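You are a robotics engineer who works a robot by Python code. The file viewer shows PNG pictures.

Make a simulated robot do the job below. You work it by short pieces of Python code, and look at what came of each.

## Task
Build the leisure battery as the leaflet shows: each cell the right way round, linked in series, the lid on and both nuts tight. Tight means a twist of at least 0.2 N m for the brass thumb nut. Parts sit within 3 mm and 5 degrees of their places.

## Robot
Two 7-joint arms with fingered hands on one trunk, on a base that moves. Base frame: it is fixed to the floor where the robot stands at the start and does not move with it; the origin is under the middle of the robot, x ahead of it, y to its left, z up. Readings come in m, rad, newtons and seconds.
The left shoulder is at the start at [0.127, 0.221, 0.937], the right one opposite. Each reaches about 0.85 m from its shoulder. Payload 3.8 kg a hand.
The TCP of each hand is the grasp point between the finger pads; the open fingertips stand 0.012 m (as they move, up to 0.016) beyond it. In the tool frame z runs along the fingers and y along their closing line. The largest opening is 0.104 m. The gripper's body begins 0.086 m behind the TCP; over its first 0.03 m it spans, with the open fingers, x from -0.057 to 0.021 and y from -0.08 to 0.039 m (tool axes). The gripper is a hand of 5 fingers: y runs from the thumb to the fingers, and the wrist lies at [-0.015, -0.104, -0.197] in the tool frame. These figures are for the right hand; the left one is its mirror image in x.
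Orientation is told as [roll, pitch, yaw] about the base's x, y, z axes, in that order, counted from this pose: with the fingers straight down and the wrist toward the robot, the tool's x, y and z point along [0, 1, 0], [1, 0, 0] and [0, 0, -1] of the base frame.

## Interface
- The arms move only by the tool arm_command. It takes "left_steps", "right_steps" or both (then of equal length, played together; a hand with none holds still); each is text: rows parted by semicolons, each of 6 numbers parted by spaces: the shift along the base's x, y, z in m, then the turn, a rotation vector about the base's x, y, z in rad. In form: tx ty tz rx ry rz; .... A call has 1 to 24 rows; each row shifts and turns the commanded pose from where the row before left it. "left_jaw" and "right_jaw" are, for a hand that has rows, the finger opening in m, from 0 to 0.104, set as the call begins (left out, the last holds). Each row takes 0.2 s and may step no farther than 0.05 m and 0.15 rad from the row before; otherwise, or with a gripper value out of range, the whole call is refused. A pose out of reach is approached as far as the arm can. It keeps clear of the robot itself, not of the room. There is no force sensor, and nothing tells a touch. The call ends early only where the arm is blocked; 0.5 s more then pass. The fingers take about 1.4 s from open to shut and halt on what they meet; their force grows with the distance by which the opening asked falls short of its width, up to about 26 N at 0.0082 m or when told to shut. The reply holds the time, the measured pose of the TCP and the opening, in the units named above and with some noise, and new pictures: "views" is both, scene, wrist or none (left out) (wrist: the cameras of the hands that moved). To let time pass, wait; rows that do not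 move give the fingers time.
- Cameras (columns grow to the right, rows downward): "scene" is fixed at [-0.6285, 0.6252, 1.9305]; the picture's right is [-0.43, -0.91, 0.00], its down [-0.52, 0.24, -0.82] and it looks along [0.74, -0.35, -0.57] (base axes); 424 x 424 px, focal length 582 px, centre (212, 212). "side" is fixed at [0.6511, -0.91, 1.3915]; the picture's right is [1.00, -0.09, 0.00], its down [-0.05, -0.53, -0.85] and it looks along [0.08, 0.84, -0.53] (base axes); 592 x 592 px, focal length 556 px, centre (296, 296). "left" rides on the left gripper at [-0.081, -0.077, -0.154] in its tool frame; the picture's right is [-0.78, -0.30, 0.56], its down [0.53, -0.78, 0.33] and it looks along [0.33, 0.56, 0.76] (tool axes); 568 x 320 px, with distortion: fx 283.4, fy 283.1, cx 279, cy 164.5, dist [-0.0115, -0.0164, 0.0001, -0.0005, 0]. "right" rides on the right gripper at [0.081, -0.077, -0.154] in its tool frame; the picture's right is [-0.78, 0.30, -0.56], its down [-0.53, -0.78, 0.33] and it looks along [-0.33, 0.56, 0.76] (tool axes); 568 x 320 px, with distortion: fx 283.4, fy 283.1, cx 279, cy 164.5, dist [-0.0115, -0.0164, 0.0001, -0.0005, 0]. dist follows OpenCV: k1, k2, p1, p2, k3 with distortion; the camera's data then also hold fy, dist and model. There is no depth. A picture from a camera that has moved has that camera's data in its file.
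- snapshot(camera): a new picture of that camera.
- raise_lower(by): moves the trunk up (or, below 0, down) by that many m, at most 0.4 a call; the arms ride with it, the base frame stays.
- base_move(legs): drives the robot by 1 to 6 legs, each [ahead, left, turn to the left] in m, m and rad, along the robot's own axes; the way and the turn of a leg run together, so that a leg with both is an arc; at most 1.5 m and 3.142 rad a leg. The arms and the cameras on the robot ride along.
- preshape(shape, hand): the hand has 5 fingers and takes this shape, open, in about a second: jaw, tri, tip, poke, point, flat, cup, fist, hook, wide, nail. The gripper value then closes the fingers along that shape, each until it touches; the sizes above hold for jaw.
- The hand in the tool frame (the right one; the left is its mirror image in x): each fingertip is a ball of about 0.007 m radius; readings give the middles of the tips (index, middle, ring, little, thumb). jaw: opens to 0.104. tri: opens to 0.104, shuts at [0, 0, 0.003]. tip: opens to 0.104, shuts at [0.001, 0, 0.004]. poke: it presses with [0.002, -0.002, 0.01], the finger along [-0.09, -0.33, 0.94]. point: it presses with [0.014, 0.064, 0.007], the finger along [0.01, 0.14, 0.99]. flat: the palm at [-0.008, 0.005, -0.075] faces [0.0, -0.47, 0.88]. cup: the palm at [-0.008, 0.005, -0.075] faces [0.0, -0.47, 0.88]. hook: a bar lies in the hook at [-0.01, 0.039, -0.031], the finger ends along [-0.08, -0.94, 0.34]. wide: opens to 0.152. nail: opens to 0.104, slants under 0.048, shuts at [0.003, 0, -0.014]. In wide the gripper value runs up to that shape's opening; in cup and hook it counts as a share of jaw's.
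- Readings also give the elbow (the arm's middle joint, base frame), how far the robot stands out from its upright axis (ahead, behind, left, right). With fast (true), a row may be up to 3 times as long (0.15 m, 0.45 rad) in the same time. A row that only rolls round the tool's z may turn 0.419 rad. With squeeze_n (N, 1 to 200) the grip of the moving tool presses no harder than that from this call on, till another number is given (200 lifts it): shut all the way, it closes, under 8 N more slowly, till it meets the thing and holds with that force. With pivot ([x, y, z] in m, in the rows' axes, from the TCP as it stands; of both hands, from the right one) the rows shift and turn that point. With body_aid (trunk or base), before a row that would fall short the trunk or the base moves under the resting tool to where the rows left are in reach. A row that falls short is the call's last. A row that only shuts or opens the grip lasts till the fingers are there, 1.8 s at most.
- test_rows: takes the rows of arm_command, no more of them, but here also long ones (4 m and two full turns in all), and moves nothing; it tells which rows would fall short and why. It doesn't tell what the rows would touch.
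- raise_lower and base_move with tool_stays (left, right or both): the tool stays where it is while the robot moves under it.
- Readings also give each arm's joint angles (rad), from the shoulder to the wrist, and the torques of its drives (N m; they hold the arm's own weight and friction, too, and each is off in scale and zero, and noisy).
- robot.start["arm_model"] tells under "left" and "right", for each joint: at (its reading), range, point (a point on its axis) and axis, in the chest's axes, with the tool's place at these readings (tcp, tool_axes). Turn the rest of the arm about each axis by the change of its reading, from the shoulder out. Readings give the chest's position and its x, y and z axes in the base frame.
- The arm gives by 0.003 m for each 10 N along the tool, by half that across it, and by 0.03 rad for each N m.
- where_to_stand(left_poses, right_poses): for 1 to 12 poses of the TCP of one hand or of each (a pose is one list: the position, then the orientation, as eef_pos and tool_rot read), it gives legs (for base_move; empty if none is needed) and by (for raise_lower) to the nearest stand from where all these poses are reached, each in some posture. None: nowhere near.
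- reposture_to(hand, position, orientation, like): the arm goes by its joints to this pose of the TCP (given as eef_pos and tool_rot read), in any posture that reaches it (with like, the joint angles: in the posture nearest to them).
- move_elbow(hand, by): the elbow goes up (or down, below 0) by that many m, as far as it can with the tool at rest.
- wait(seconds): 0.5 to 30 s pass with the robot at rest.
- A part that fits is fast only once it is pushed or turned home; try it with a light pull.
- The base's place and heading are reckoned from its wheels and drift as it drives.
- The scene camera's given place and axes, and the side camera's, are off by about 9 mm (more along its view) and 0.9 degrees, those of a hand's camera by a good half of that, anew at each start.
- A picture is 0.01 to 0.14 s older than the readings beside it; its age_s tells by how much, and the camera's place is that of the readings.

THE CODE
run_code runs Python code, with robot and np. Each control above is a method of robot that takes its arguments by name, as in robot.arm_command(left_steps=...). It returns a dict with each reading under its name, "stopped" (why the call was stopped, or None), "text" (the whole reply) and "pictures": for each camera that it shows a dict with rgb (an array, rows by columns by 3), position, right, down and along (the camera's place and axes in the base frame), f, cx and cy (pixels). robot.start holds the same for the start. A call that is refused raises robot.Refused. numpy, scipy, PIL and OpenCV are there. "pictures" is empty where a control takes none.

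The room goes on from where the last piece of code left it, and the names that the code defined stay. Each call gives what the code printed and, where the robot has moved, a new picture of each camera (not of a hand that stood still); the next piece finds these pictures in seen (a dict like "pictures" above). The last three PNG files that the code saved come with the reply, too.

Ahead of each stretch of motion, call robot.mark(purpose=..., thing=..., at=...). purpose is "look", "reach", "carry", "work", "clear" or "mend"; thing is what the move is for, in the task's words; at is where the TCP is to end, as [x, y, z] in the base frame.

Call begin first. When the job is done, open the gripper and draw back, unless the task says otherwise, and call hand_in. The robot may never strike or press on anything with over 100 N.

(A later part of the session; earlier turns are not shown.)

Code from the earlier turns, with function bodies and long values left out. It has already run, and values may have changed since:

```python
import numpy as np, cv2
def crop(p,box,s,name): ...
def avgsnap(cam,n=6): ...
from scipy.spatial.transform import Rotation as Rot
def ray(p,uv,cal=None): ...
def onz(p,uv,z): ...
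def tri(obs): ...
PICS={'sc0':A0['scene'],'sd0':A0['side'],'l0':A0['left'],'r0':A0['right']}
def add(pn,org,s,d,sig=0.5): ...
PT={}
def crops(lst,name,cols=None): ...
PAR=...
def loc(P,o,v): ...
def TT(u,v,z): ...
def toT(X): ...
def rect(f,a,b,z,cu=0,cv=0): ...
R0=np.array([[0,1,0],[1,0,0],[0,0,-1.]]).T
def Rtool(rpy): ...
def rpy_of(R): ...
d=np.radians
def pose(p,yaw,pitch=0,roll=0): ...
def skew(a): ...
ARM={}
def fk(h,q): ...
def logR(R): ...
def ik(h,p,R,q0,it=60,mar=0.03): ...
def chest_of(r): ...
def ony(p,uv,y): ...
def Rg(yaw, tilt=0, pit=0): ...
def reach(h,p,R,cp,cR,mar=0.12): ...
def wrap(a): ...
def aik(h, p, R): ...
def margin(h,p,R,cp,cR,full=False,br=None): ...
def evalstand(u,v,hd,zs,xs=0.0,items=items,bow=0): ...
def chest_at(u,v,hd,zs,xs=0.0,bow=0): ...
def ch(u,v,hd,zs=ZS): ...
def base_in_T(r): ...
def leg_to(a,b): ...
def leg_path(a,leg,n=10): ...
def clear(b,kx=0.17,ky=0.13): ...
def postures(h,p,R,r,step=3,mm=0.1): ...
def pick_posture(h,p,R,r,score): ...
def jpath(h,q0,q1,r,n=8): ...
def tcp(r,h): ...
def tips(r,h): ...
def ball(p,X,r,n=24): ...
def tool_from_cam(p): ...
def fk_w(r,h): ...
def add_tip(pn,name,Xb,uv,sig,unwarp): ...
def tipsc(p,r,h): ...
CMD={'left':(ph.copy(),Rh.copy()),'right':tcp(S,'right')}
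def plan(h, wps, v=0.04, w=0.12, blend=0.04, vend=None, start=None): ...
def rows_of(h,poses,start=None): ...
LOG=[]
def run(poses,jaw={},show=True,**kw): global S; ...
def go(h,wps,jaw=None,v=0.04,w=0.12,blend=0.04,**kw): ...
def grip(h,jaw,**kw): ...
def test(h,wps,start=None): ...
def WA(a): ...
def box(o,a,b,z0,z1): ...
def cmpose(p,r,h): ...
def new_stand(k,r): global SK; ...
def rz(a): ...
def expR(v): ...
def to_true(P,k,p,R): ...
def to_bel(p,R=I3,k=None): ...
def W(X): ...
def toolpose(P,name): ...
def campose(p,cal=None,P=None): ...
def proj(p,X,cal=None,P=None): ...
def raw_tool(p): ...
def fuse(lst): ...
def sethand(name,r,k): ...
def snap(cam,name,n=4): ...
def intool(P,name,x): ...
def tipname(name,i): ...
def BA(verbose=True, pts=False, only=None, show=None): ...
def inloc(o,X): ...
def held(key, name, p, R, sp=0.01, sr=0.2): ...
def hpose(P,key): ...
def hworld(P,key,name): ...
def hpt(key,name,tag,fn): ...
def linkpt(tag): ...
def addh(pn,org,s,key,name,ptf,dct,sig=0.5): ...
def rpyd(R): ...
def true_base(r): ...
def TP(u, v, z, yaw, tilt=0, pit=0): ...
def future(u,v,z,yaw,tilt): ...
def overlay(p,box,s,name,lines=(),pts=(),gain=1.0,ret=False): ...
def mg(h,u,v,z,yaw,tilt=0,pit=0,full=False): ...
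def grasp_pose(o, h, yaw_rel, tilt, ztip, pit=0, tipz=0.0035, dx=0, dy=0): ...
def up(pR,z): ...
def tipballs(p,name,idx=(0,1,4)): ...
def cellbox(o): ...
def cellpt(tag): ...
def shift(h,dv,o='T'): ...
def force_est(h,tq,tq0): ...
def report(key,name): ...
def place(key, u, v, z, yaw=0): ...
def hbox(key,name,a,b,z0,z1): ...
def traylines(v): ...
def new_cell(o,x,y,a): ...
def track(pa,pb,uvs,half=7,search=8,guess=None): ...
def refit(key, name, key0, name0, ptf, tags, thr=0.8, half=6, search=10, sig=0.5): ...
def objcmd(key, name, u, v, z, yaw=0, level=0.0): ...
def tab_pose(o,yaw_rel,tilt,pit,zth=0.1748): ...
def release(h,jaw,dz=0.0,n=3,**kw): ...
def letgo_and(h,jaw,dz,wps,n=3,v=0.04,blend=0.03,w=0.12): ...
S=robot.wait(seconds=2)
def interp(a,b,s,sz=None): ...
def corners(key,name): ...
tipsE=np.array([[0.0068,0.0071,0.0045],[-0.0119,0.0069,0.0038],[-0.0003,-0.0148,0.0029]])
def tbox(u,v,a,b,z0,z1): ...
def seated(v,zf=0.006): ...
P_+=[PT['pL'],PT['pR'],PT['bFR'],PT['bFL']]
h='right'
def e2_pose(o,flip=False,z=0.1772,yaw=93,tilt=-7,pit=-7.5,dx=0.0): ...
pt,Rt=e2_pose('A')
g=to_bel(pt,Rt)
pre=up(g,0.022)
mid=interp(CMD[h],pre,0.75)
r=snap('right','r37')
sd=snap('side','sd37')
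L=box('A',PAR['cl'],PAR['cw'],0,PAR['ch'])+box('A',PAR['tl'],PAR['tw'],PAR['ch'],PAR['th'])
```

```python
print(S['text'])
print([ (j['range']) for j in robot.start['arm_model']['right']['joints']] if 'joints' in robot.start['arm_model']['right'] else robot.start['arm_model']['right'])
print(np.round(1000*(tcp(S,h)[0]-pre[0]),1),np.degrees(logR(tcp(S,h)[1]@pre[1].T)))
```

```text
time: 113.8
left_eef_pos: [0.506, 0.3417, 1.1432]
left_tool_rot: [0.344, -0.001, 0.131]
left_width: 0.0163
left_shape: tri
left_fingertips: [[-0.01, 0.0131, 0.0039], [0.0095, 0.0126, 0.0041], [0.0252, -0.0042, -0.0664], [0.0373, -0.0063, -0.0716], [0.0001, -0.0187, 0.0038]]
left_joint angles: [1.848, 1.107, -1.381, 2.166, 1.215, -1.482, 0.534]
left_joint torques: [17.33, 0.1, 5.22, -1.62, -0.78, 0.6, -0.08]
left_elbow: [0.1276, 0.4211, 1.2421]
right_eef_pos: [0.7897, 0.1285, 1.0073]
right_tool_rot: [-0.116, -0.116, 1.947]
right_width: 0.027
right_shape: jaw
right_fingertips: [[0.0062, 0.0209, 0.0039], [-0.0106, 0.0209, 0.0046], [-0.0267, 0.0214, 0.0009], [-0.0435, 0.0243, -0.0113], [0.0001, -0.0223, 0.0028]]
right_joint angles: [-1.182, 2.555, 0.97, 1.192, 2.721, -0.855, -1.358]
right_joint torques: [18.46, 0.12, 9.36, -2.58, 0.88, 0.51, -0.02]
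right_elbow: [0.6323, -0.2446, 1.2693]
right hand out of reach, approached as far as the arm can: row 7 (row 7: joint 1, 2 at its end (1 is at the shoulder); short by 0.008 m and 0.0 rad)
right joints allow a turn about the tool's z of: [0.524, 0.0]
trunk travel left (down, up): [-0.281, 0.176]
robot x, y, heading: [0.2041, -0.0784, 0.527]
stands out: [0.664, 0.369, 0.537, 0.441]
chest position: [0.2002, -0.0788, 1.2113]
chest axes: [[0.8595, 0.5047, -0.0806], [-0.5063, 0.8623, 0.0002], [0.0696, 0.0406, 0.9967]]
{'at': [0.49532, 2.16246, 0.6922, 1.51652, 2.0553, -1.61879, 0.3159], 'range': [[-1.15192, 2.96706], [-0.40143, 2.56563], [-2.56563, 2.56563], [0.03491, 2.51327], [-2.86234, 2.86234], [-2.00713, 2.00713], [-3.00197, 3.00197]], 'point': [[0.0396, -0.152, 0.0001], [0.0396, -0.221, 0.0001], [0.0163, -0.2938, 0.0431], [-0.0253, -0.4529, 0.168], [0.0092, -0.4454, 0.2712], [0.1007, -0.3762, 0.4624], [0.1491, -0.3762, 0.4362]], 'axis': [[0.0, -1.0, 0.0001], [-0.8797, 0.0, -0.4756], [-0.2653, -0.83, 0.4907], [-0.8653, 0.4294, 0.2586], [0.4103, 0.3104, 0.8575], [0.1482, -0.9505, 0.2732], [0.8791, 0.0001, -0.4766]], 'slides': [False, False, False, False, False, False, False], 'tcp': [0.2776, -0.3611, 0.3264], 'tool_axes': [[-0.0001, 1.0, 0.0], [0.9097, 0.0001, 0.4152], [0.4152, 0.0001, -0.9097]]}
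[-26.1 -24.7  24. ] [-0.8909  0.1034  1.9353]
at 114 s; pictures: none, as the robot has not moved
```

```python
postures(h,*tcp(S,h),S,step=2,mm=-0.05); postures(h,*g,S,step=2,mm=0.0); postures(h,*TP(0,.066,.29,93,-7,-7.5),S,step=3,mm=0.0)
print(robot.test_rows(right_steps='0 0 0 0 0 0')['text'])
```

```text
2.  ] m 0.28 E [ 0.577 -0.154  1.054] dq 7.36
135 [ 0.99  0.05  0.01  1.19 -2.36  1.78  1.95] m 0.23 E [ 0.567 -0.136  1.052] dq 7.46
137 [ 0.99 -0.04  0.12  1.19 -2.49  1.83  1.9 ] m 0.18 E [ 0.557 -0.117  1.053] dq 7.56
139 [ 1.01 -0.12  0.23  1.19 -2.63  1.87  1.83] m 0.14 E [ 0.548 -0.099  1.057] dq 7.66
141 [ 1.03 -0.2   0.35  1.19 -2.77  1.9   1.76] m 0.10 E [ 0.539 -0.082  1.064] dq 7.76
143 [ 1.07 -0.27  0.47  1.19 -2.91  1.92  1.69] m -0.05 E [ 0.531 -0.065  1.073] dq 7.87
169 [ 2.09 -0.4   2.44  1.19  1.66  1.4   1.  ] m 0.01 E [ 0.523 -0.036  1.305] dq 5.77
171 [ 2.14 -0.33  2.57  1.19  1.54  1.32  0.99] m -0.00 E [ 0.53  -0.049  1.318] dq 5.80
195 [-1.15  2.57  0.91  1.19  2.79 -0.84 -1.39] m -0.01 E [ 0.631 -0.241  1.278] dq 0.11
284 [-1.11  2.6   0.83  1.19 -0.26  0.83  1.7 ] m -0.04 E [ 0.629 -0.236  1.286] dq 4.60
286 [-1.19  2.55  0.99  1.19 -0.44  0.86  1.79] m -0.04 E [ 0.633 -0.246  1.269] dq 4.78
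L 0.5794364446255245
15 [ 1.82  0.45 -2.18  0.94  2.82 -0.85 -1.47] m 0.04 E [ 0.634 -0.202  1.236] dq 4.84
17 [ 1.75  0.48 -2.03  0.94  2.65 -0.88 -1.4 ] m 0.21 E [ 0.637 -0.209  1.222] dq 4.68
19 [ 1.68  0.51 -1.87  0.94  2.48 -0.91 -1.33] m 0.38 E [ 0.638 -0.215  1.207] dq 4.54
21 [ 1.61  0.52 -1.71  0.94  2.33 -0.95 -1.28] m 0.54 E [ 0.637 -0.218  1.192] dq 4.40
23 [ 1.53  0.53 -1.55  0.94  2.17 -1.   -1.23] m 0.69 E [ 0.636 -0.22   1.176] dq 4.27
25 [ 1.45  0.52 -1.39  0.94  2.03 -1.05 -1.2 ] m 0.83 E [ 0.634 -0.219  1.16 ] dq 4.15
27 [ 1.38  0.5  -1.23  0.94  1.89 -1.1  -1.17] m 0.90 E [ 0.631 -0.217  1.145] dq 4.06
29 [ 1.31  0.48 -1.07  0.94  1.76 -1.16 -1.15] m 0.85 E [ 0.627 -0.213  1.13 ] dq 3.98
31 [ 1.25  0.44 -0.92  0.94  1.63 -1.22 -1.15] m 0.79 E [ 0.622 -0.207  1.116] dq 3.92
33 [ 1.19  0.4  -0.78  0.94  1.5  -1.28 -1.15] m 0.73 E [ 0.616 -0.199  1.104] dq 3.89
35 [ 1.14  0.34 -0.64  0.94  1.38 -1.34 -1.15] m 0.67 E [ 0.609 -0.19   1.093] dq 3.88
37 [ 1.11  0.29 -0.5   0.94  1.26 -1.4  -1.17] m 0.61 E [ 0.602 -0.179  1.083] dq 3.88
39 [ 1.08  0.23 -0.37  0.94  1.13 -1.45 -1.19] m 0.55 E [ 0.595 -0.168  1.075] dq 3.91
41 [ 1.06  0.16 -0.25  0.94  1.01 -1.51 -1.22] m 0.50 E [ 0.587 -0.155  1.07 ] dq 3.96
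43 [ 1.04  0.1  -0.12  0.94  0.88 -1.56 -1.26] m 0.45 E [ 0.579 -0.141  1.066] dq 4.02
45 [ 1.04  0.03 -0.    0.94  0.76 -1.6  -1.3 ] m 0.41 E [ 0.571 -0.128  1.065] dq 4.09
47 [ 1.04 -0.04  0.12  0.94  0.63 -1.64 -1.34] m 0.37 E [ 0.564 -0.114  1.066] dq 4.18
49 [ 1.06 -0.1   0.25  0.94  0.5  -1.67 -1.39] m 0.30 E [ 0.557 -0.1    1.069] dq 4.27
51 [ 1.08 -0.17  0.37  0.94  0.37 -1.69 -1.45] m 0.24 E [ 0.55  -0.086  1.074] dq 4.38
53 [ 1.1  -0.23  0.5   0.94  0.23 -1.71 -1.51] m 0.18 E [ 0.544 -0.074  1.081] dq 4.49
55 [ 1.14 -0.28  0.63  0.94  0.1  -1.72 -1.57] m 0.12 E [ 0.538 -0.062  1.09 ] dq 4.62
57 [ 1.19 -0.33  0.77  0.94 -0.04 -1.72 -1.63] m 0.07 E [ 0.534 -0.051  1.101] dq 4.74
59 [ 1.24 -0.38  0.91  0.94 -0.17 -1.72 -1.69] m 0.02 E [ 0.53  -0.041  1.113] dq 4.87
76 [ 1.83 -0.39  2.2   0.94 -1.26 -1.4  -2.05] m 0.01 E [ 0.541 -0.033  1.24 ] dq 5.99
78 [ 1.88 -0.34  2.34  0.94 -1.38 -1.34 -2.07] m 0.06 E [ 0.547 -0.04   1.252] dq 6.11
80 [ 1.93 -0.29  2.48  0.94 -1.51 -1.28 -2.07] m 0.08 E [ 0.554 -0.049  1.263] dq 6.22
100 [ 1.94  0.33 -2.53  0.94  0.13  0.84  1.47] m 0.03 E [ 0.625 -0.178  1.266] dq 6.68
102 [ 1.9   0.38 -2.39  0.94 -0.05  0.84  1.55] m 0.17 E [ 0.629 -0.188  1.255] dq 6.68
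104 [ 1.85  0.43 -2.25  0.94 -0.23  0.85  1.63] m 0.31 E [ 0.633 -0.198  1.243] dq 6.68
106 [ 1.79  0.47 -2.1   0.94 -0.4   0.86  1.71] m 0.46 E [ 0.636 -0.206  1.23 ] dq 6.69
108 [ 1.72  0.5  -1.95  0.94 -0.57  0.89  1.78] m 0.62 E [ 0.637 -0.212  1.215] dq 6.71
110 [ 1.64  0.52 -1.79  0.94 -0.74  0.93  1.84] m 0.78 E [ 0.638 -0.217  1.2  ] dq 6.72
112 [ 1.57  0.53 -1.63  0.94 -0.89  0.97  1.89] m 0.91 E [ 0.637 -0.219  1.184] dq 6.74
114 [ 1.49  0.53 -1.47  0.94 -1.04  1.02  1.93] m 0.91 E [ 0.635 -0.22   1.168] dq 6.76
116 [ 1.41  0.51 -1.31  0.94 -1.18  1.08  1.96] m 0.91 E [ 0.633 -0.218  1.153] dq 6.79
118 [ 1.34  0.49 -1.15  0.94 -1.32  1.13  1.98] m 0.87 E [ 0.629 -0.215  1.138] dq 6.83
120 [ 1.28  0.46 -1.    0.94 -1.45  1.19  1.99] m 0.82 E [ 0.624 -0.21   1.123] dq 6.87
122 [ 1.22  0.42 -0.85  0.94 -1.58  1.25  2.  ] m 0.76 E [ 0.619 -0.203  1.11 ] dq 6.92
124 [ 1.17  0.37 -0.71  0.94 -1.7   1.31  1.99] m 0.70 E [ 0.613 -0.195  1.098] dq 6.97
126 [ 1.12  0.32 -0.57  0.94 -1.82  1.37  1.98] m 0.64 E [ 0.606 -0.185  1.088] dq 7.04
128 [ 1.09  0.26 -0.44  0.94 -1.95  1.43  1.96] m 0.58 E [ 0.599 -0.174  1.079] dq 7.11
130 [ 1.07  0.2  -0.31  0.94 -2.07  1.48  1.94] m 0.53 E [ 0.591 -0.161  1.072] dq 7.18
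132 [ 1.05  0.13 -0.19  0.94 -2.19  1.53  1.9 ] m 0.48 E [ 0.583 -0.148  1.068] dq 7.26
134 [ 1.04  0.06 -0.06  0.94 -2.32  1.58  1.87] m 0.43 E [ 0.575 -0.135  1.065] dq 7.35
136 [ 1.04 -0.    0.06  0.94 -2.45  1.62  1.82] m 0.39 E [ 0.568 -0.121  1.065] dq 7.44
138 [ 1.05 -0.07  0.18  0.94 -2.58  1.65  1.77] m 0.29 E [ 0.56  -0.107  1.067] dq 7.53
140 [ 1.06 -0.13  0.31  0.94 -2.71  1.68  1.72] m 0.15 E [ 0.553 -0.093  1.071] dq 7.63
142 [ 1.09 -0.2   0.43  0.94 -2.84  1.7   1.67] m 0.02 E [ 0.547 -0.08   1.077] dq 7.73
167 [ 1.86 -0.37  2.27  0.94  1.82  1.37  1.08] m 0.03 E [ 0.544 -0.036  1.246] dq 5.59
169 [ 1.91 -0.32  2.41  0.94  1.7   1.31  1.07] m 0.08 E [ 0.55  -0.045  1.258] dq 5.62
171 [ 1.95 -0.27  2.55  0.94  1.57  1.25  1.07] m 0.02 E [ 0.557 -0.055  1.268] dq 5.65
L 0.3719829043187283
12 [ 2.57  0.67 -2.48  2.06  2.82 -0.47 -1.12] m 0.04 E [ 0.572 -0.31   1.386] dq 5.53
15 [ 2.4   0.8  -2.27  2.06  2.43 -0.55 -0.82] m 0.29 E [ 0.594 -0.329  1.343] dq 5.25
18 [ 2.16  0.91 -2.    2.06  2.15 -0.68 -0.62] m 0.46 E [ 0.611 -0.341  1.295] dq 4.93
21 [ 1.85  0.95 -1.66  2.06  1.95 -0.83 -0.51] m 0.46 E [ 0.622 -0.344  1.244] dq 4.56
24 [ 1.53  0.94 -1.3   2.06  1.78 -0.99 -0.45] m 0.46 E [ 0.625 -0.338  1.193] dq 4.20
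27 [ 1.26  0.86 -1.    2.06  1.65 -1.16 -0.42] m 0.46 E [ 0.622 -0.325  1.143] dq 3.95
30 [ 1.05  0.74 -0.75  2.06  1.52 -1.33 -0.42] m 0.46 E [ 0.612 -0.304  1.096] dq 3.81
33 [ 0.9   0.59 -0.57  2.06  1.4  -1.5  -0.44] m 0.46 E [ 0.595 -0.276  1.056] dq 3.79
36 [ 0.8   0.42 -0.43  2.06  1.28 -1.67 -0.47] m 0.34 E [ 0.573 -0.242  1.022] dq 3.83
39 [ 0.73  0.25 -0.31  2.06  1.15 -1.82 -0.53] m 0.18 E [ 0.546 -0.205  0.998] dq 3.93
42 [ 0.68  0.07 -0.21  2.06  1.   -1.97 -0.62] m 0.03 E [ 0.516 -0.166  0.984] dq 4.07
103 [ 2.52  0.72 -2.42  2.06 -0.46  0.49  2.13] m 0.15 E [ 0.58  -0.318  1.372] dq 7.31
106 [ 2.33  0.84 -2.19  2.06 -0.81  0.59  2.4 ] m 0.38 E [ 0.601 -0.334  1.327] dq 7.39
109 [ 2.06  0.93 -1.89  2.06 -1.07  0.73  2.56] m 0.44 E [ 0.615 -0.343  1.278] dq 7.37
112 [ 1.74  0.96 -1.54  2.06 -1.25  0.88  2.66] m 0.35 E [ 0.624 -0.343  1.227] dq 7.29
115 [ 1.43  0.92 -1.19  2.06 -1.4   1.05  2.71] m 0.30 E [ 0.625 -0.335  1.176] dq 7.22
118 [ 1.18  0.82 -0.91  2.06 -1.54  1.22  2.72] m 0.28 E [ 0.619 -0.319  1.127] dq 7.21
121 [ 1.    0.69 -0.69  2.06 -1.66  1.39  2.72] m 0.28 E [ 0.607 -0.295  1.082] dq 7.25
124 [ 0.87  0.54 -0.52  2.06 -1.78  1.56  2.7 ] m 0.31 E [ 0.589 -0.265  1.044] dq 7.33
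127 [ 0.78  0.37 -0.39  2.06 -1.9   1.72  2.65] m 0.29 E [ 0.565 -0.23   1.013] dq 7.44
130 [ 0.71  0.19 -0.28  2.06 -2.04  1.88  2.58] m 0.13 E [ 0.537 -0.192  0.992] dq 7.56
192 [-0.57  2.47  0.66  2.06  2.82 -0.47 -1.12] m 0.04 E [ 0.572 -0.31   1.386] dq 1.20
195 [-0.74  2.34  0.87  2.06  2.43 -0.55 -0.82] m 0.23 E [ 0.594 -0.329  1.343] dq 1.21
198 [-0.98  2.24  1.15  2.06  2.15 -0.68 -0.62] m 0.17 E [ 0.611 -0.341  1.295] dq 1.35
282 [-0.57  2.47  0.66  2.06 -0.32  0.47  2.02] m 0.09 E [ 0.572 -0.31   1.386] dq 4.86
285 [-0.74  2.34  0.87  2.06 -0.71  0.55  2.32] m 0.23 E [ 0.594 -0.329  1.343] dq 5.32
288 [-0.98  2.24  1.15  2.06 -0.99  0.68  2.52] m 0.17 E [ 0.611 -0.341  1.295] dq 5.66
every row is in reach
right fingertips at the last pose, as now bent (base frame): [[0.775, 0.146, 1.005], [0.791, 0.152, 1.007], [0.806, 0.157, 1.013], [0.818, 0.163, 1.027], [0.796, 0.108, 1.001]]
at 114 s; pictures: scene, side
```

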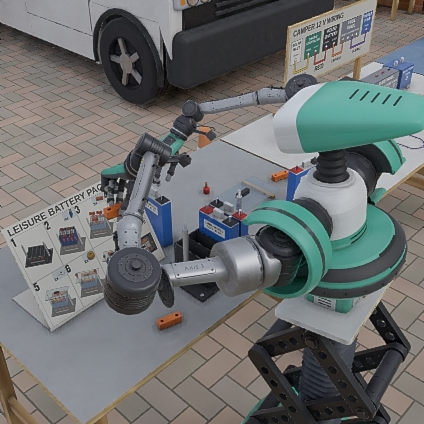

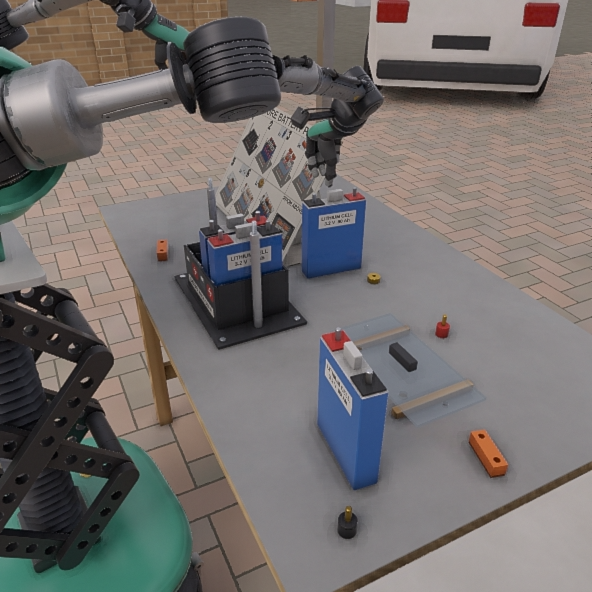

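```python
def mgb(h,pose,dz=0,branch=1,wr=-1,full=False,dturn=0):
    cp,cR=chest_of(S); cp=cp+[0,0,dz]; cR=rz(d(dturn))@cR
    Q,E,L=aik(h,cR.T@(pose[0]-cp),cR.T@pose[1])
    if Q is None: return -9
    lim=ARM[h]['lim']; m=np.minimum(Q-lim[:,0],lim[:,1]-Q).min(1)
    ok=(np.sign(Q[:,5])==wr)&(np.sign(Q[:,1]-np.pi/2)==branch); m=np.where(ok,m,-3); i=m.argmax()
    return (m[i],Q[i],cp+cR@E[i]) if full else round(m[i],2)
path=[g,up(g,.05),TP(.17,.03,.295,88,-7,-7.5),TP(0,.066,.295,93,-7,-7.5),TP(0,.066,.24,93,-7,-7.5),TP(0,.066,.185,93,-7,-7.5)]
for dz in(0,-.04,-.08,-.12,-.16):
    for dt in (0,5,10):
        print(dz,dt,[mgb(h,p,dz,dturn=dt) for p in path])
for dz in(0,-.08,-.12): print('good',dz,[mgb(h,p,dz,-1) for p in path])
pD,RD=e2_pose('D',flip=True); gD=to_bel(pD,RD); print(toT(pD),rpyd(rz(-PAR['T_a'])@RD@R0.T))
for dz in(0,-.08,-.12): print('D',dz,mgb(h,gD,dz,1,full=True),mgb(h,gD,dz,-1,full=True))
print([ (l['time'],l['right_joint angles']) for l in LOG[-45:]])
```

```text
0 0 [np.float64(-0.15), np.float64(-0.11), np.float64(0.08), np.float64(0.27), np.float64(0.23), np.float64(0.17)]
0 5 [np.float64(-0.08), np.float64(-0.0), np.float64(0.2), np.float64(0.38), np.float64(0.36), np.float64(0.27)]
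0 10 [np.float64(-0.01), np.float64(0.06), np.float64(0.29), np.float64(0.31), np.float64(0.29), np.float64(0.31)]
-0.04 0 [np.float64(-0.11), np.float64(-0.08), np.float64(0.1), np.float64(0.29), np.float64(0.27), np.float64(0.22)]
-0.04 5 [np.float64(-0.01), np.float64(0.04), np.float64(0.21), np.float64(0.41), np.float64(0.37), np.float64(0.32)]
-0.04 10 [np.float64(0.04), np.float64(0.13), np.float64(0.31), np.float64(0.34), np.float64(0.3), np.float64(0.3)]
-0.08 0 [np.float64(-0.09), np.float64(-0.08), np.float64(0.09), np.float64(0.3), np.float64(0.3), np.float64(0.27)]
-0.08 5 [np.float64(0.04), np.float64(0.05), np.float64(0.21), np.float64(0.4), np.float64(0.39), np.float64(0.36)]
-0.08 10 [np.float64(0.12), np.float64(0.17), np.float64(0.33), np.float64(0.39), np.float64(0.33), np.float64(0.3)]
-0.12 0 [np.float64(-0.07), np.float64(-0.09), np.float64(0.06), np.float64(0.29), np.float64(0.31), np.float64(0.29)]
-0.12 5 [np.float64(0.06), np.float64(0.06), np.float64(0.2), np.float64(0.4), np.float64(0.41), np.float64(0.39)]
-0.12 10 [np.float64(0.15), np.float64(0.19), np.float64(0.32), np.float64(0.45), np.float64(0.37), np.float64(0.31)]
-0.16 0 [np.float64(-0.08), np.float64(-0.12), np.float64(0.02), np.float64(0.27), np.float64(0.29), np.float64(0.29)]
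-0.16 5 [np.float64(0.06), np.float64(0.04), np.float64(0.16), np.float64(0.38), np.float64(0.41), np.float64(0.42)]
-0.16 10 [np.float64(0.19), np.float64(0.19), np.float64(0.29), np.float64(0.48), np.float64(0.43), np.float64(0.35)]
good 0 [np.float64(0.9), np.float64(0.87), np.float64(0.89), np.float64(0.46), np.float64(0.44), np.float64(0.46)]
good -0.08 [np.float64(0.84), np.float64(0.8), np.float64(0.77), np.float64(0.54), np.float64(0.48), np.float64(0.45)]
good -0.12 [np.float64(0.8), np.float64(0.74), np.float64(0.73), np.float64(0.6), np.float64(0.52), np.float64(0.46)]
[-0.0039 -0.4425  0.1805] [-7.0598 -7.4438 -2.3492]
D 0 (np.float64(0.3297661450549545), array([ 0.7102,  2.2267, -1.2265,  2.1835,  0.8067, -0.267 ,  1.0192]), array([ 0.3998, -0.506 ,  1.3401])) (np.float64(0.3297661450549545), array([ 2.6034,  0.2824,  2.1897,  2.1835, -1.0542, -0.7901, -2.5984]), array([ 0.5481, -0.2521,  1.4211]))
D -0.08 (np.float64(0.30743081738281974), array([ 1.2269,  2.2498, -1.2852,  2.2058,  1.3887, -0.6478,  0.3444]), array([ 0.3465, -0.5334,  1.2021])) (np.float64(0.30743081738281974), array([-0.7594,  0.8638,  1.2181,  2.2058,  1.112 , -1.2629,  0.0996]), array([ 0.3654, -0.5165,  1.008 ]))
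D -0.12 (np.float64(0.3236266624932962), array([ 1.3482,  2.2396, -1.2254,  2.1896,  1.4778, -0.8115,  0.2652]), array([ 0.3425, -0.5373,  1.1452])) (np.float64(0.3236266624932962), array([-0.8065,  0.9416,  1.347 ,  2.1896,  1.1986, -1.3243,  0.1283]), array([ 0.3786, -0.5238,  0.9893]))
[(15.2, [-0.094, 2.279, 0.667, 1.367, 2.086, -1.41, 0.244]), (16.4, [-0.094, 2.279, 0.667, 1.367, 2.086, -1.41, 0.244]), (17.9, [-0.094, 2.279, 0.667, 1.367, 2.087, -1.41, 0.244]), (19.8, [-0.094, 2.279, 0.667, 1.367, 2.087, -1.41, 0.244]), (23.8, [-0.096, 2.278, 0.665, 1.372, 2.084, -1.407, 0.246]), (32.5, [-0.202, 1.089, 0.515, 2.058, 1.761, -1.527, -1.157]), (33.7, [-0.236, 1.047, 0.475, 2.056, 1.705, -1.485, -1.199]), (36.5, [-0.236, 1.047, 0.473, 2.058, 1.705, -1.485, -1.199]), (38.8, [-0.183, 1.093, 0.52, 2.07, 1.77, -1.543, -1.129]), (43.6, [-0.45, 2.185, 0.627, 2.171, 2.356, -0.672, -0.817]), (47.1, [-0.979, 2.107, 0.724, 1.368, 2.527, -1.684, -2.421]), (48.3, [-1.038, 2.112, 0.717, 1.363, 2.52, -1.628, -2.454]), (49.7, [-1.037, 2.112, 0.717, 1.363, 2.52, -1.63, -2.454]), (51.5, [-1.023, 2.114, 0.721, 1.365, 2.524, -1.644, -2.44]), (52.1, [-1.028, 2.115, 0.723, 1.361, 2.525, -1.642, -2.443]), (54.3, [-1.031, 2.114, 0.721, 1.365, 2.52, -1.635, -2.443]), (55.7, [-1.031, 2.115, 0.721, 1.363, 2.522, -1.634, -2.443]), (58.0, [-0.993, 2.1, 0.724, 1.381, 2.52, -1.667, -2.417]), (61.5, [-0.661, 1.482, 0.66, 2.044, 2.14, -1.107, -1.312]), (68.5, [-0.333, 1.686, 0.892, 1.953, 2.356, -1.367, -0.888]), (72.0, [-0.663, 2.021, 0.826, 2.149, 2.293, -0.745, -0.838]), (74.1, [-0.745, 2.032, 0.794, 2.157, 2.265, -0.67, -0.897]), (76.1, [-0.888, 2.061, 0.747, 2.14, 2.211, -0.529, -0.97]), (78.8, [-0.803, 2.039, 0.782, 2.145, 2.246, -0.627, -0.929]), (80.8, [-1.159, 2.372, 0.977, 1.346, 2.485, -0.878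, -1.3]), (82.1, [-1.18, 2.409, 0.913, 1.311, 2.566, -0.834, -1.377]), (83.5, [-1.18, 2.407, 0.911, 1.311, 2.566, -0.834, -1.381]), (85.8, [-1.127, 2.4, 0.915, 1.33, 2.555, -0.866, -1.339]), (89.4, [-0.574, 1.955, 0.761, 2.126, 2.281, -0.923, -0.939]), (91.1, [-0.576, 1.944, 0.738, 2.161, 2.238, -0.864, -0.925]), (93.6, [-0.56, 1.925, 0.737, 2.164, 2.239, -0.89, -0.923]), (94.9, [-0.565, 1.925, 0.735, 2.164, 2.234, -0.88, -0.927]), (98.1, [-0.67, 2.028, 0.789, 2.044, 2.388, -0.993, -1.11]), (100.4, [-0.667, 2.03, 0.787, 2.046, 2.384, -0.997, -1.107]), (102.5, [-0.661, 2.028, 0.789, 2.044, 2.388, -1.005, -1.105]), (106.6, [-0.588, 1.911, 0.731, 2.126, 2.3, -0.904, -0.934]), (108.9, [-0.614, 1.936, 0.738, 2.107, 2.316, -0.878, -0.958]), (109.6, [-0.607, 1.936, 0.74, 2.105, 2.32, -0.89, -0.955]), (111.7, [-0.691, 2.032, 0.808, 2.018, 2.426, -0.965, -1.141]), (113.8, [-1.182, 2.555, 0.97, 1.192, 2.721, -0.855, -1.358])]
at 114 s; pictures: none, as the robot has not moved
```

```python
def fkw(h,q):
    cp,cR=chest_of(S); p,R,ps,axs=fk(h,np.array(q)); return cp+cR@p,cR@R,cp+ps@cR.T
def sols(h,pose,mm=0.1):
    cp,cR=chest_of(S); Q,E,L=aik(h,cR.T@(pose[0]-cp),cR.T@pose[1]); lim=ARM[h]['lim']; m=np.minimum(Q-lim[:,0],lim[:,1]-Q).min(1)
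    k=m>mm; return Q[k],(cp+E@cR.T)[k],m[k]
def jpath(h,q0,q1,n=11,show=True):
    out=[fkw(h,q0+(q1-q0)*s) for s in np.linspace(0,1,n)]; a,b=out[0][0],out[-1][0]; u=(b-a)/np.linalg.norm(b-a)
    dev=[np.linalg.norm((o[0]-a)-((o[0]-a)@u)*u) for o in out]
    if show:
        for o,dv in zip(out,dev): print(np.round(toT(o[0]),3),'dev %.3f'%dv,'z-axis',np.round(rz(-PAR['T_a'])@o[1][:,2],2),'elb',np.round(toT(o[2][3]),2))
    return max(dev),min(toT(o[0])[2] for o in out)
preD=up(gD,0.07)
Q,E,m=sols(h,preD)
for q,e,mm in list(zip(Q,E,m))[::2]:
    if q[2]<0 and q[5]<0: print(np.round(q,2),np.round(e,2),round(mm,2),np.round(jpath(h,np.array(S['right_joint angles']),q,show=False),2))
for (u,v,z,yw) in[(.12,-.1,.3,70),(.08,-.18,.3,50),(.06,-.24,.3,40),(.04,-.3,.3,25)]:
    Q2,E2,m2=sols(h,TP(u,v,z,yw,-7,-7.5),0.05); k=(Q2[:,2]>0)&(Q2[:,5]<0)&(Q2[:,0]<1)
    i=np.abs(Q2[k][:,1]-np.pi/2).argmin(); print(u,v,np.round(Q2[k][i],2),np.round(E2[k][i],2))
```

```text
[ 0.53  2.46 -1.02  2.21  1.47 -0.16  0.56] [ 0.38 -0.46  1.4 ] 0.11 [0.13 0.23]
[ 0.68  2.39 -1.07  2.21  1.46 -0.27  0.5 ] [ 0.37 -0.49  1.38] 0.17 [0.14 0.23]
[ 0.85  2.33 -1.13  2.21  1.43 -0.39  0.46] [ 0.36 -0.51  1.35] 0.23 [0.15 0.23]
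[ 1.02  2.28 -1.21  2.21  1.39 -0.51  0.41] [ 0.35 -0.52  1.32] 0.28 [0.16 0.23]
[ 1.22  2.24 -1.31  2.21  1.35 -0.62  0.37] [ 0.35 -0.53  1.28] 0.31 [0.17 0.23]
[ 1.43  2.22 -1.42  2.21  1.31 -0.74  0.32] [ 0.35 -0.54  1.25] 0.31 [0.18 0.23]
[ 1.64  2.21 -1.55  2.21  1.27 -0.85  0.28] [ 0.35 -0.54  1.21] 0.31 [0.2  0.23]
[ 1.86  2.21 -1.67  2.21  1.23 -0.96  0.23] [ 0.35 -0.54  1.17] 0.31 [0.22 0.23]
[ 2.07  2.23 -1.79  2.21  1.18 -1.07  0.18] [ 0.35 -0.53  1.14] 0.31 [0.23 0.23]
[ 2.27  2.27 -1.9   2.21  1.13 -1.18  0.13] [ 0.36 -0.52  1.1 ] 0.3 [0.25 0.23]
[ 2.46  2.32 -1.98  2.21  1.07 -1.28  0.07] [ 0.37 -0.51  1.07] 0.25 [0.27 0.23]
[ 2.63  2.37 -2.05  2.21  1.01 -1.39  0.01] [ 0.38 -0.49  1.04] 0.19 [0.29 0.23]
[ 2.78  2.44 -2.11  2.21  0.94 -1.48 -0.06] [ 0.39 -0.47  1.02] 0.13 [0.3  0.23]
0.12 -0.1 [-1.02  1.93  1.17  1.83  2.08 -0.85 -0.66] [ 0.58 -0.42  1.26]
0.08 -0.18 [ 0.05  1.62  0.18  2.1   1.74 -0.89 -0.25] [ 0.52 -0.49  1.23]
0.06 -0.24 [-1.09  1.39  1.38  2.17  1.62 -1.   -0.17] [ 0.48 -0.51  1.19]
0.04 -0.3 [-1.09  1.22  1.43  2.24  1.47 -1.06  0.01] [ 0.43 -0.53  1.18]
at 114 s; pictures: none, as the robot has not moved
```

```python
qD=np.array([1.02,2.28,-1.21,2.21,1.39,-0.51,0.41])
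print(jpath(h,np.array(S['right_joint angles']),qD,n=16))
print()
wp=TP(.08,-.18,.3,50,-7,-7.5); Q2,E2,m2=sols(h,wp,0.05); k=(Q2[:,2]>0)&(Q2[:,5]<0)&(Q2[:,0]<1)
for q in Q2[k]: print(np.round(q,2),np.round(jpath(h,q,qD,show=False),3))
```

```text
[0.197 0.015 0.226] dev 0.000 z-axis [ 0.11  0.12 -0.99] elb [-0.08 -0.28  0.49]
[ 0.205 -0.032  0.238] dev 0.028 z-axis [ 0.15 -0.04 -0.99] elb [-0.1  -0.28  0.52]
[ 0.211 -0.084  0.255] dev 0.059 z-axis [ 0.18 -0.18 -0.97] elb [-0.11 -0.29  0.55]
[ 0.213 -0.139  0.274] dev 0.089 z-axis [ 0.2  -0.3  -0.93] elb [-0.14 -0.3   0.57]
[ 0.21  -0.196  0.296] dev 0.115 z-axis [ 0.19 -0.4  -0.9 ] elb [-0.16 -0.32  0.6 ]
[ 0.2   -0.252  0.316] dev 0.137 z-axis [ 0.18 -0.48 -0.86] elb [-0.19 -0.33  0.61]
[ 0.185 -0.306  0.334] dev 0.152 z-axis [ 0.15 -0.53 -0.83] elb [-0.21 -0.34  0.63]
[ 0.163 -0.355  0.347] dev 0.159 z-axis [ 0.12 -0.56 -0.82] elb [-0.24 -0.35  0.63]
[ 0.137 -0.398  0.354] dev 0.158 z-axis [ 0.08 -0.57 -0.82] elb [-0.28 -0.36  0.64]
[ 0.109 -0.433  0.354] dev 0.149 z-axis [ 0.05 -0.56 -0.83] elb [-0.31 -0.38  0.64]
[ 0.081 -0.46   0.347] dev 0.132 z-axis [ 0.03 -0.53 -0.85] elb [-0.34 -0.39  0.63]
[ 0.055 -0.476  0.333] dev 0.109 z-axis [ 0.02 -0.48 -0.88] elb [-0.36 -0.4   0.62]
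[ 0.032 -0.482  0.314] dev 0.083 z-axis [ 0.03 -0.41 -0.91] elb [-0.39 -0.41  0.6 ]
[ 0.014 -0.478  0.292] dev 0.054 z-axis [ 0.05 -0.33 -0.94] elb [-0.41 -0.42  0.58]
[ 0.002 -0.463  0.27 ] dev 0.026 z-axis [ 0.08 -0.23 -0.97] elb [-0.43 -0.42  0.56]
[-0.005 -0.437  0.249] dev 0.000 z-axis [ 0.12 -0.13 -0.98] elb [-0.45 -0.43  0.54]
(np.float64(0.15936013907569588), np.float64(0.22562327611949895))

[ 0.34  1.36  0.01  2.1   1.56 -1.12 -0.22] [0.031 0.249]
[ 0.34  1.3   0.03  2.1   1.52 -1.18 -0.23] [0.032 0.249]
[ 0.35  1.23  0.05  2.1   1.49 -1.24 -0.23] [0.033 0.249]
[ 0.36  1.17  0.07  2.1   1.45 -1.29 -0.24] [0.034 0.249]
[ 0.37  1.11  0.09  2.1   1.41 -1.35 -0.24] [0.034 0.249]
[ 0.39  1.05  0.11  2.1   1.37 -1.41 -0.25] [0.035 0.249]
[ 0.4   0.98  0.13  2.1   1.33 -1.46 -0.27] [0.035 0.249]
[ 0.42  0.92  0.14  2.1   1.3  -1.52 -0.28] [0.036 0.249]
[ 0.43  0.86  0.16  2.1   1.26 -1.57 -0.3 ] [0.036 0.249]
[ 0.45  0.79  0.18  2.1   1.22 -1.63 -0.32] [0.037 0.249]
[ 0.46  0.73  0.2   2.1   1.17 -1.68 -0.34] [0.037 0.249]
[ 0.48  0.67  0.22  2.1   1.13 -1.73 -0.36] [0.038 0.249]
[ 0.5   0.61  0.23  2.1   1.09 -1.78 -0.39] [0.039 0.248]
[ 0.52  0.55  0.25  2.1   1.04 -1.83 -0.42] [0.039 0.249]
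[ 0.54  0.49  0.27  2.1   0.99 -1.88 -0.45] [0.04  0.249]
[ 0.56  0.42  0.29  2.1   0.94 -1.93 -0.48] [0.041 0.249]
[ 0.16  1.74  0.01  2.1   1.84 -0.78 -0.28] [0.027 0.249]
[ 0.15  1.68  0.05  2.1   1.78 -0.84 -0.26] [0.028 0.249]
[ 0.05  1.62  0.18  2.1   1.74 -0.89 -0.25] [0.029 0.249]
at 114 s; pictures: none, as the robot has not moved
```

```python
def repost(h,pose,like):
    global S
    R=pose[1]; e=Rot.from_matrix(R@R0.T).as_euler('xyz')
    S=robot.reposture_to(hand=h,position=[float(x) for x in pose[0]],orientation=[float(x) for x in e],like=[float(x) for x in like]); LOG.append(S)
    p,Rm=tcp(S,h); print('t',S['time'],S['stopped'],'err',np.round(1000*(p-pose[0]),1),np.round(logR(Rm@R.T),3),S[h+'_joint angles'],S[h+'_elbow'])
    CMD[h]=(np.array(pose[0]),R) if np.linalg.norm(p-pose[0])<0.01 else (p,Rm)
preD=up(gD,0.055)
robot.mark(purpose='reach',thing='cell for slot 2 (its tab)',at=[float(x) for x in gD[0]])
repost(h,preD,qD)
r=snap('right','r38'); sd=snap('side','sd38')
L=box('D',PAR['cl'],PAR['cw'],0,PAR['ch'])+box('D',PAR['tl'],PAR['tw'],PAR['ch'],PAR['th'])
overlay(r,(110,120,380,320),5,'a.png',L+tipballs(r,'r38'),[PT['Dr'],PT['Db']])
overlay(sd,(280,240,440,500),5,'b.png',L+tipballs(sd,'r38'),[PT['Dr'],PT['Db']])
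```

```text
t 118.7 None err [-0.8  0.8 -0.6] [-0.003  0.003  0.002] [0.974, 2.283, -1.218, 2.208, 1.342, -0.457, 0.463] [0.3641, -0.5193, 1.321]
at 119 s; pictures: scene, right, side, a.png, b.png
```

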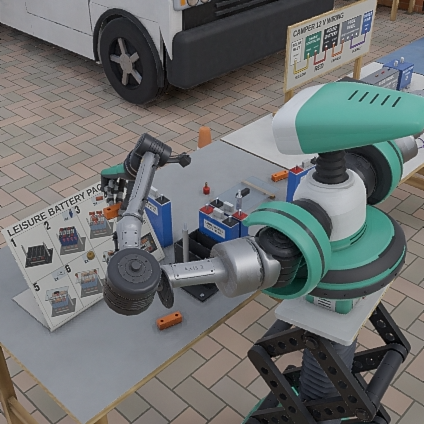

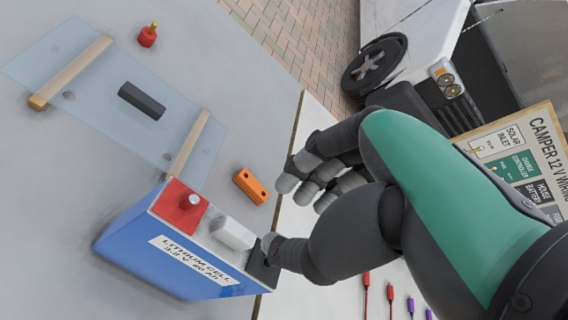

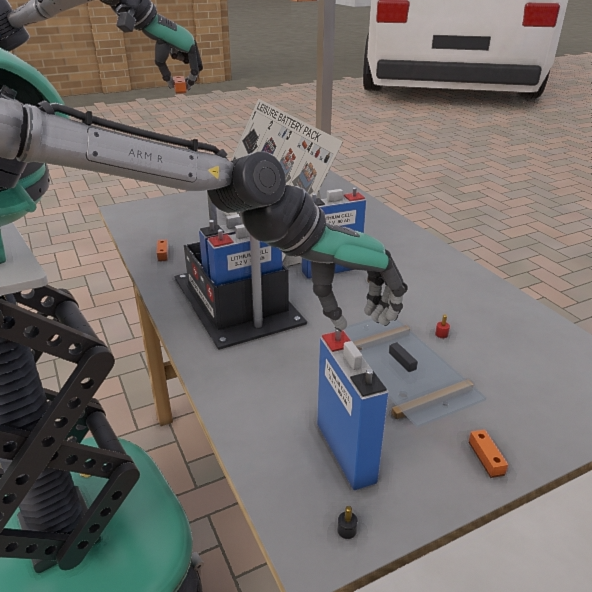

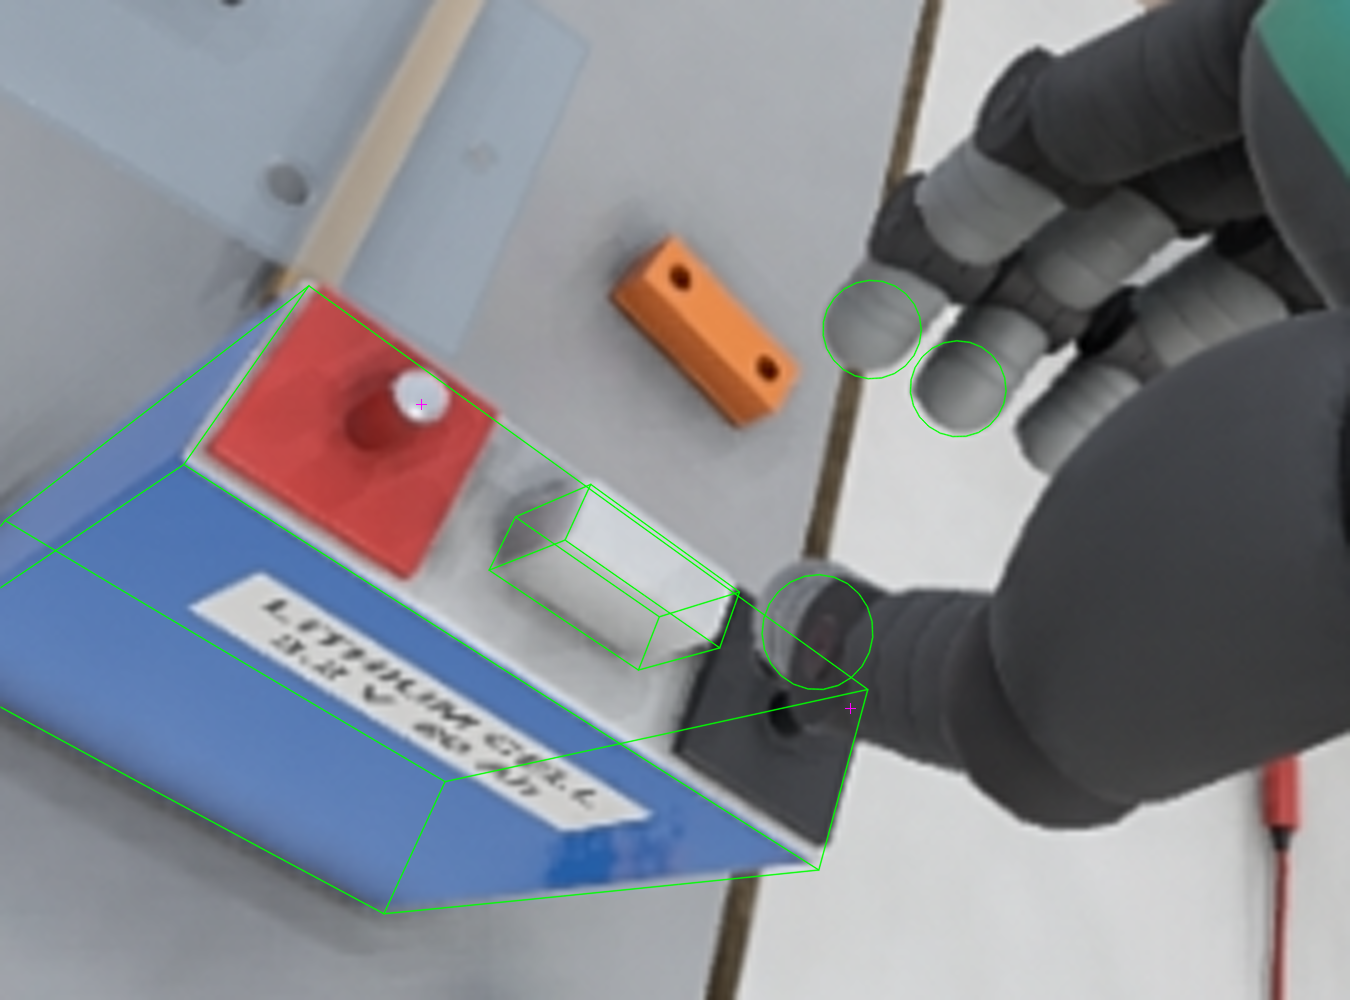

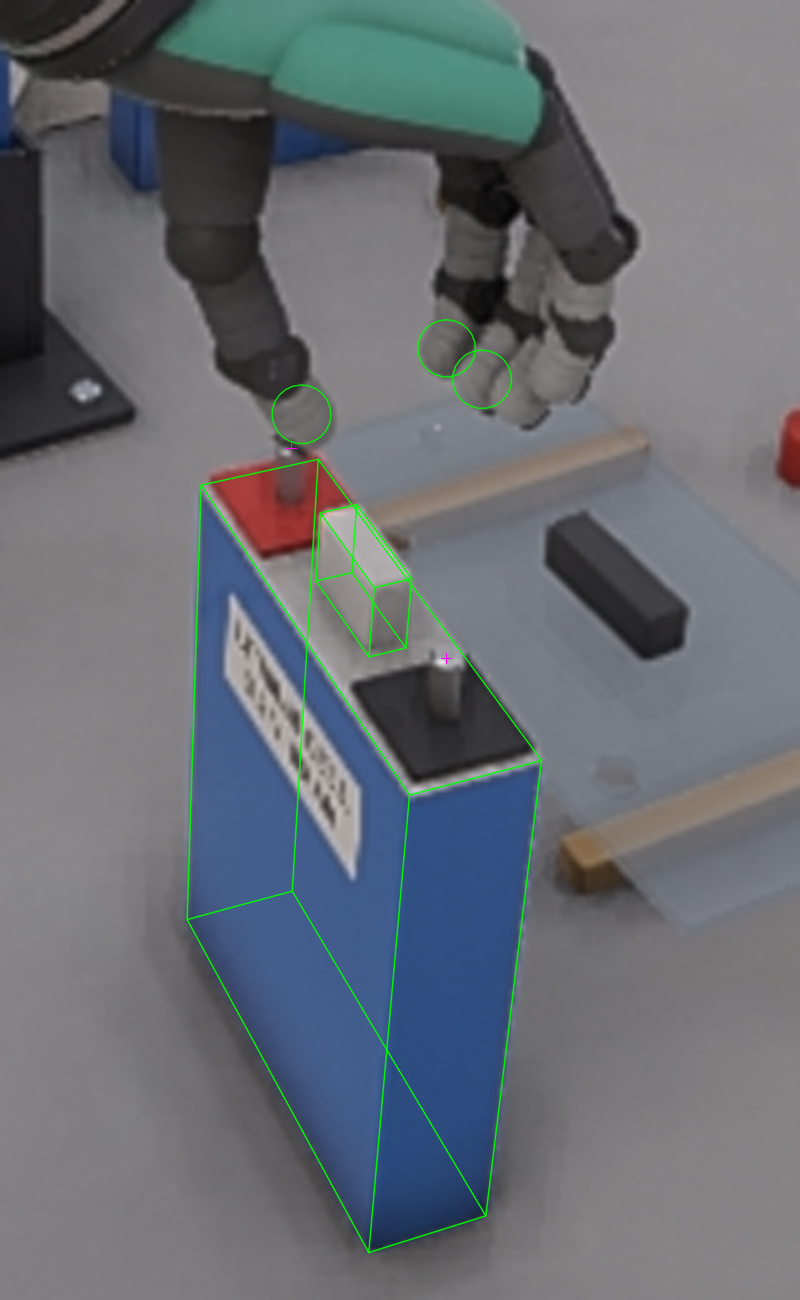

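```python
cw=[gD,up(gD,.06),TP(0,-.32,.34,30,-7,-7.5),TP(0,-.19,.415,70,-7,-7.5),TP(0,-.08,.415,90,-7,-7.5),TP(0,.024,.405,93,-7,-7.5),TP(0,.024,.3,93,-7,-7.5),TP(0,.024,.185,93,-7,-7.5)]
t=test(h,cw)
for p in cw:
    Q,E,m=sols(h,p,-1); k=(Q[:,2]<0)&(Q[:,5]<0)&(Q[:,0]>0); i=m[k].argmax(); print(round(m[k][i],2),np.round(Q[k][i],2))
```

```text
every row is in reach
right fingertips at the last pose, as now bent (base frame): [[0.585, 0.084, 0.964], [0.6, 0.091, 0.966], [0.616, 0.097, 0.972], [0.627, 0.104, 0.986], [0.609, 0.048, 0.96]]
0.33 [ 0.72  2.24 -1.22  2.18  0.85 -0.27  0.98]
0.31 [ 1.21  2.24 -1.33  2.21  1.34 -0.6   0.38]
0.28 [ 1.03  2.27 -0.87  2.24  2.17 -0.71 -0.42]
0.46 [ 0.74  1.82 -0.23  2.06  2.35 -1.17 -0.71]
0.52 [ 2.22  1.3  -1.67  2.    2.3  -1.23 -0.72]
0.54 [ 2.22  1.02 -1.73  1.97  2.28 -1.03 -0.61]
0.42 [ 2.24  1.04 -2.04  2.09  2.22 -0.76 -0.73]
0.42 [ 1.93  1.04 -2.05  2.1   2.   -0.58 -0.77]
at 119 s; pictures: scene, side
```

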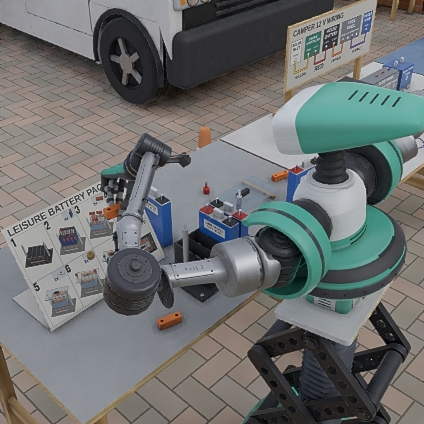

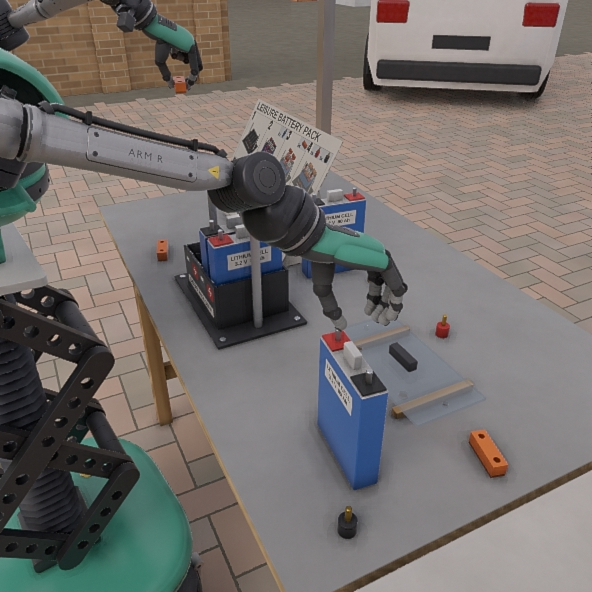

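```python
t=test(h,cw+[TP(0,.024,.26,93,-7,-7.5),TP(.15,.024,.26,90,-7,-7.5),g])
go(h,[gD],jaw=0.022,v=0.025)
r=snap('right','r39'); sd=snap('side','sd39')
overlay(r,(130,120,400,320),5,'a.png',L+tipballs(r,'r39'),[PT['Dr'],PT['Db']])
overlay(sd,(300,290,420,420),9,'b.png',L+tipballs(sd,'r39'),[PT['Dr'],PT['Db']])
print(np.round([inloc('D',intool(PAR,'r39',t)) for t in PICS['r39']['tips']],4))
```

```text
every row is in reach
right fingertips at the last pose, as now bent (base frame): [[0.803, 0.172, 0.959], [0.819, 0.177, 0.961], [0.835, 0.182, 0.967], [0.847, 0.187, 0.981], [0.823, 0.133, 0.956]]
right t 120.0 err mm [-0.1 -0.   0.5] rot [-0.003  0.002  0.001] w 0.0226 q [1.014, 2.189, -1.382, 2.189, 1.033, -0.407, 0.675] elb [0.3788, -0.5265, 1.2955] tq [1.0, 5.73, 9.38, -1.68, -0.12, 0.57, -0.06]
[[ 0.0079 -0.0208  0.179 ]
 [-0.0087 -0.021   0.1814]
 [-0.0256 -0.0221  0.1873]
 [-0.0381 -0.0236  0.2011]
 [-0.0008  0.0168  0.1771]]
at 120 s; pictures: scene, right, side, a.png, b.png
```

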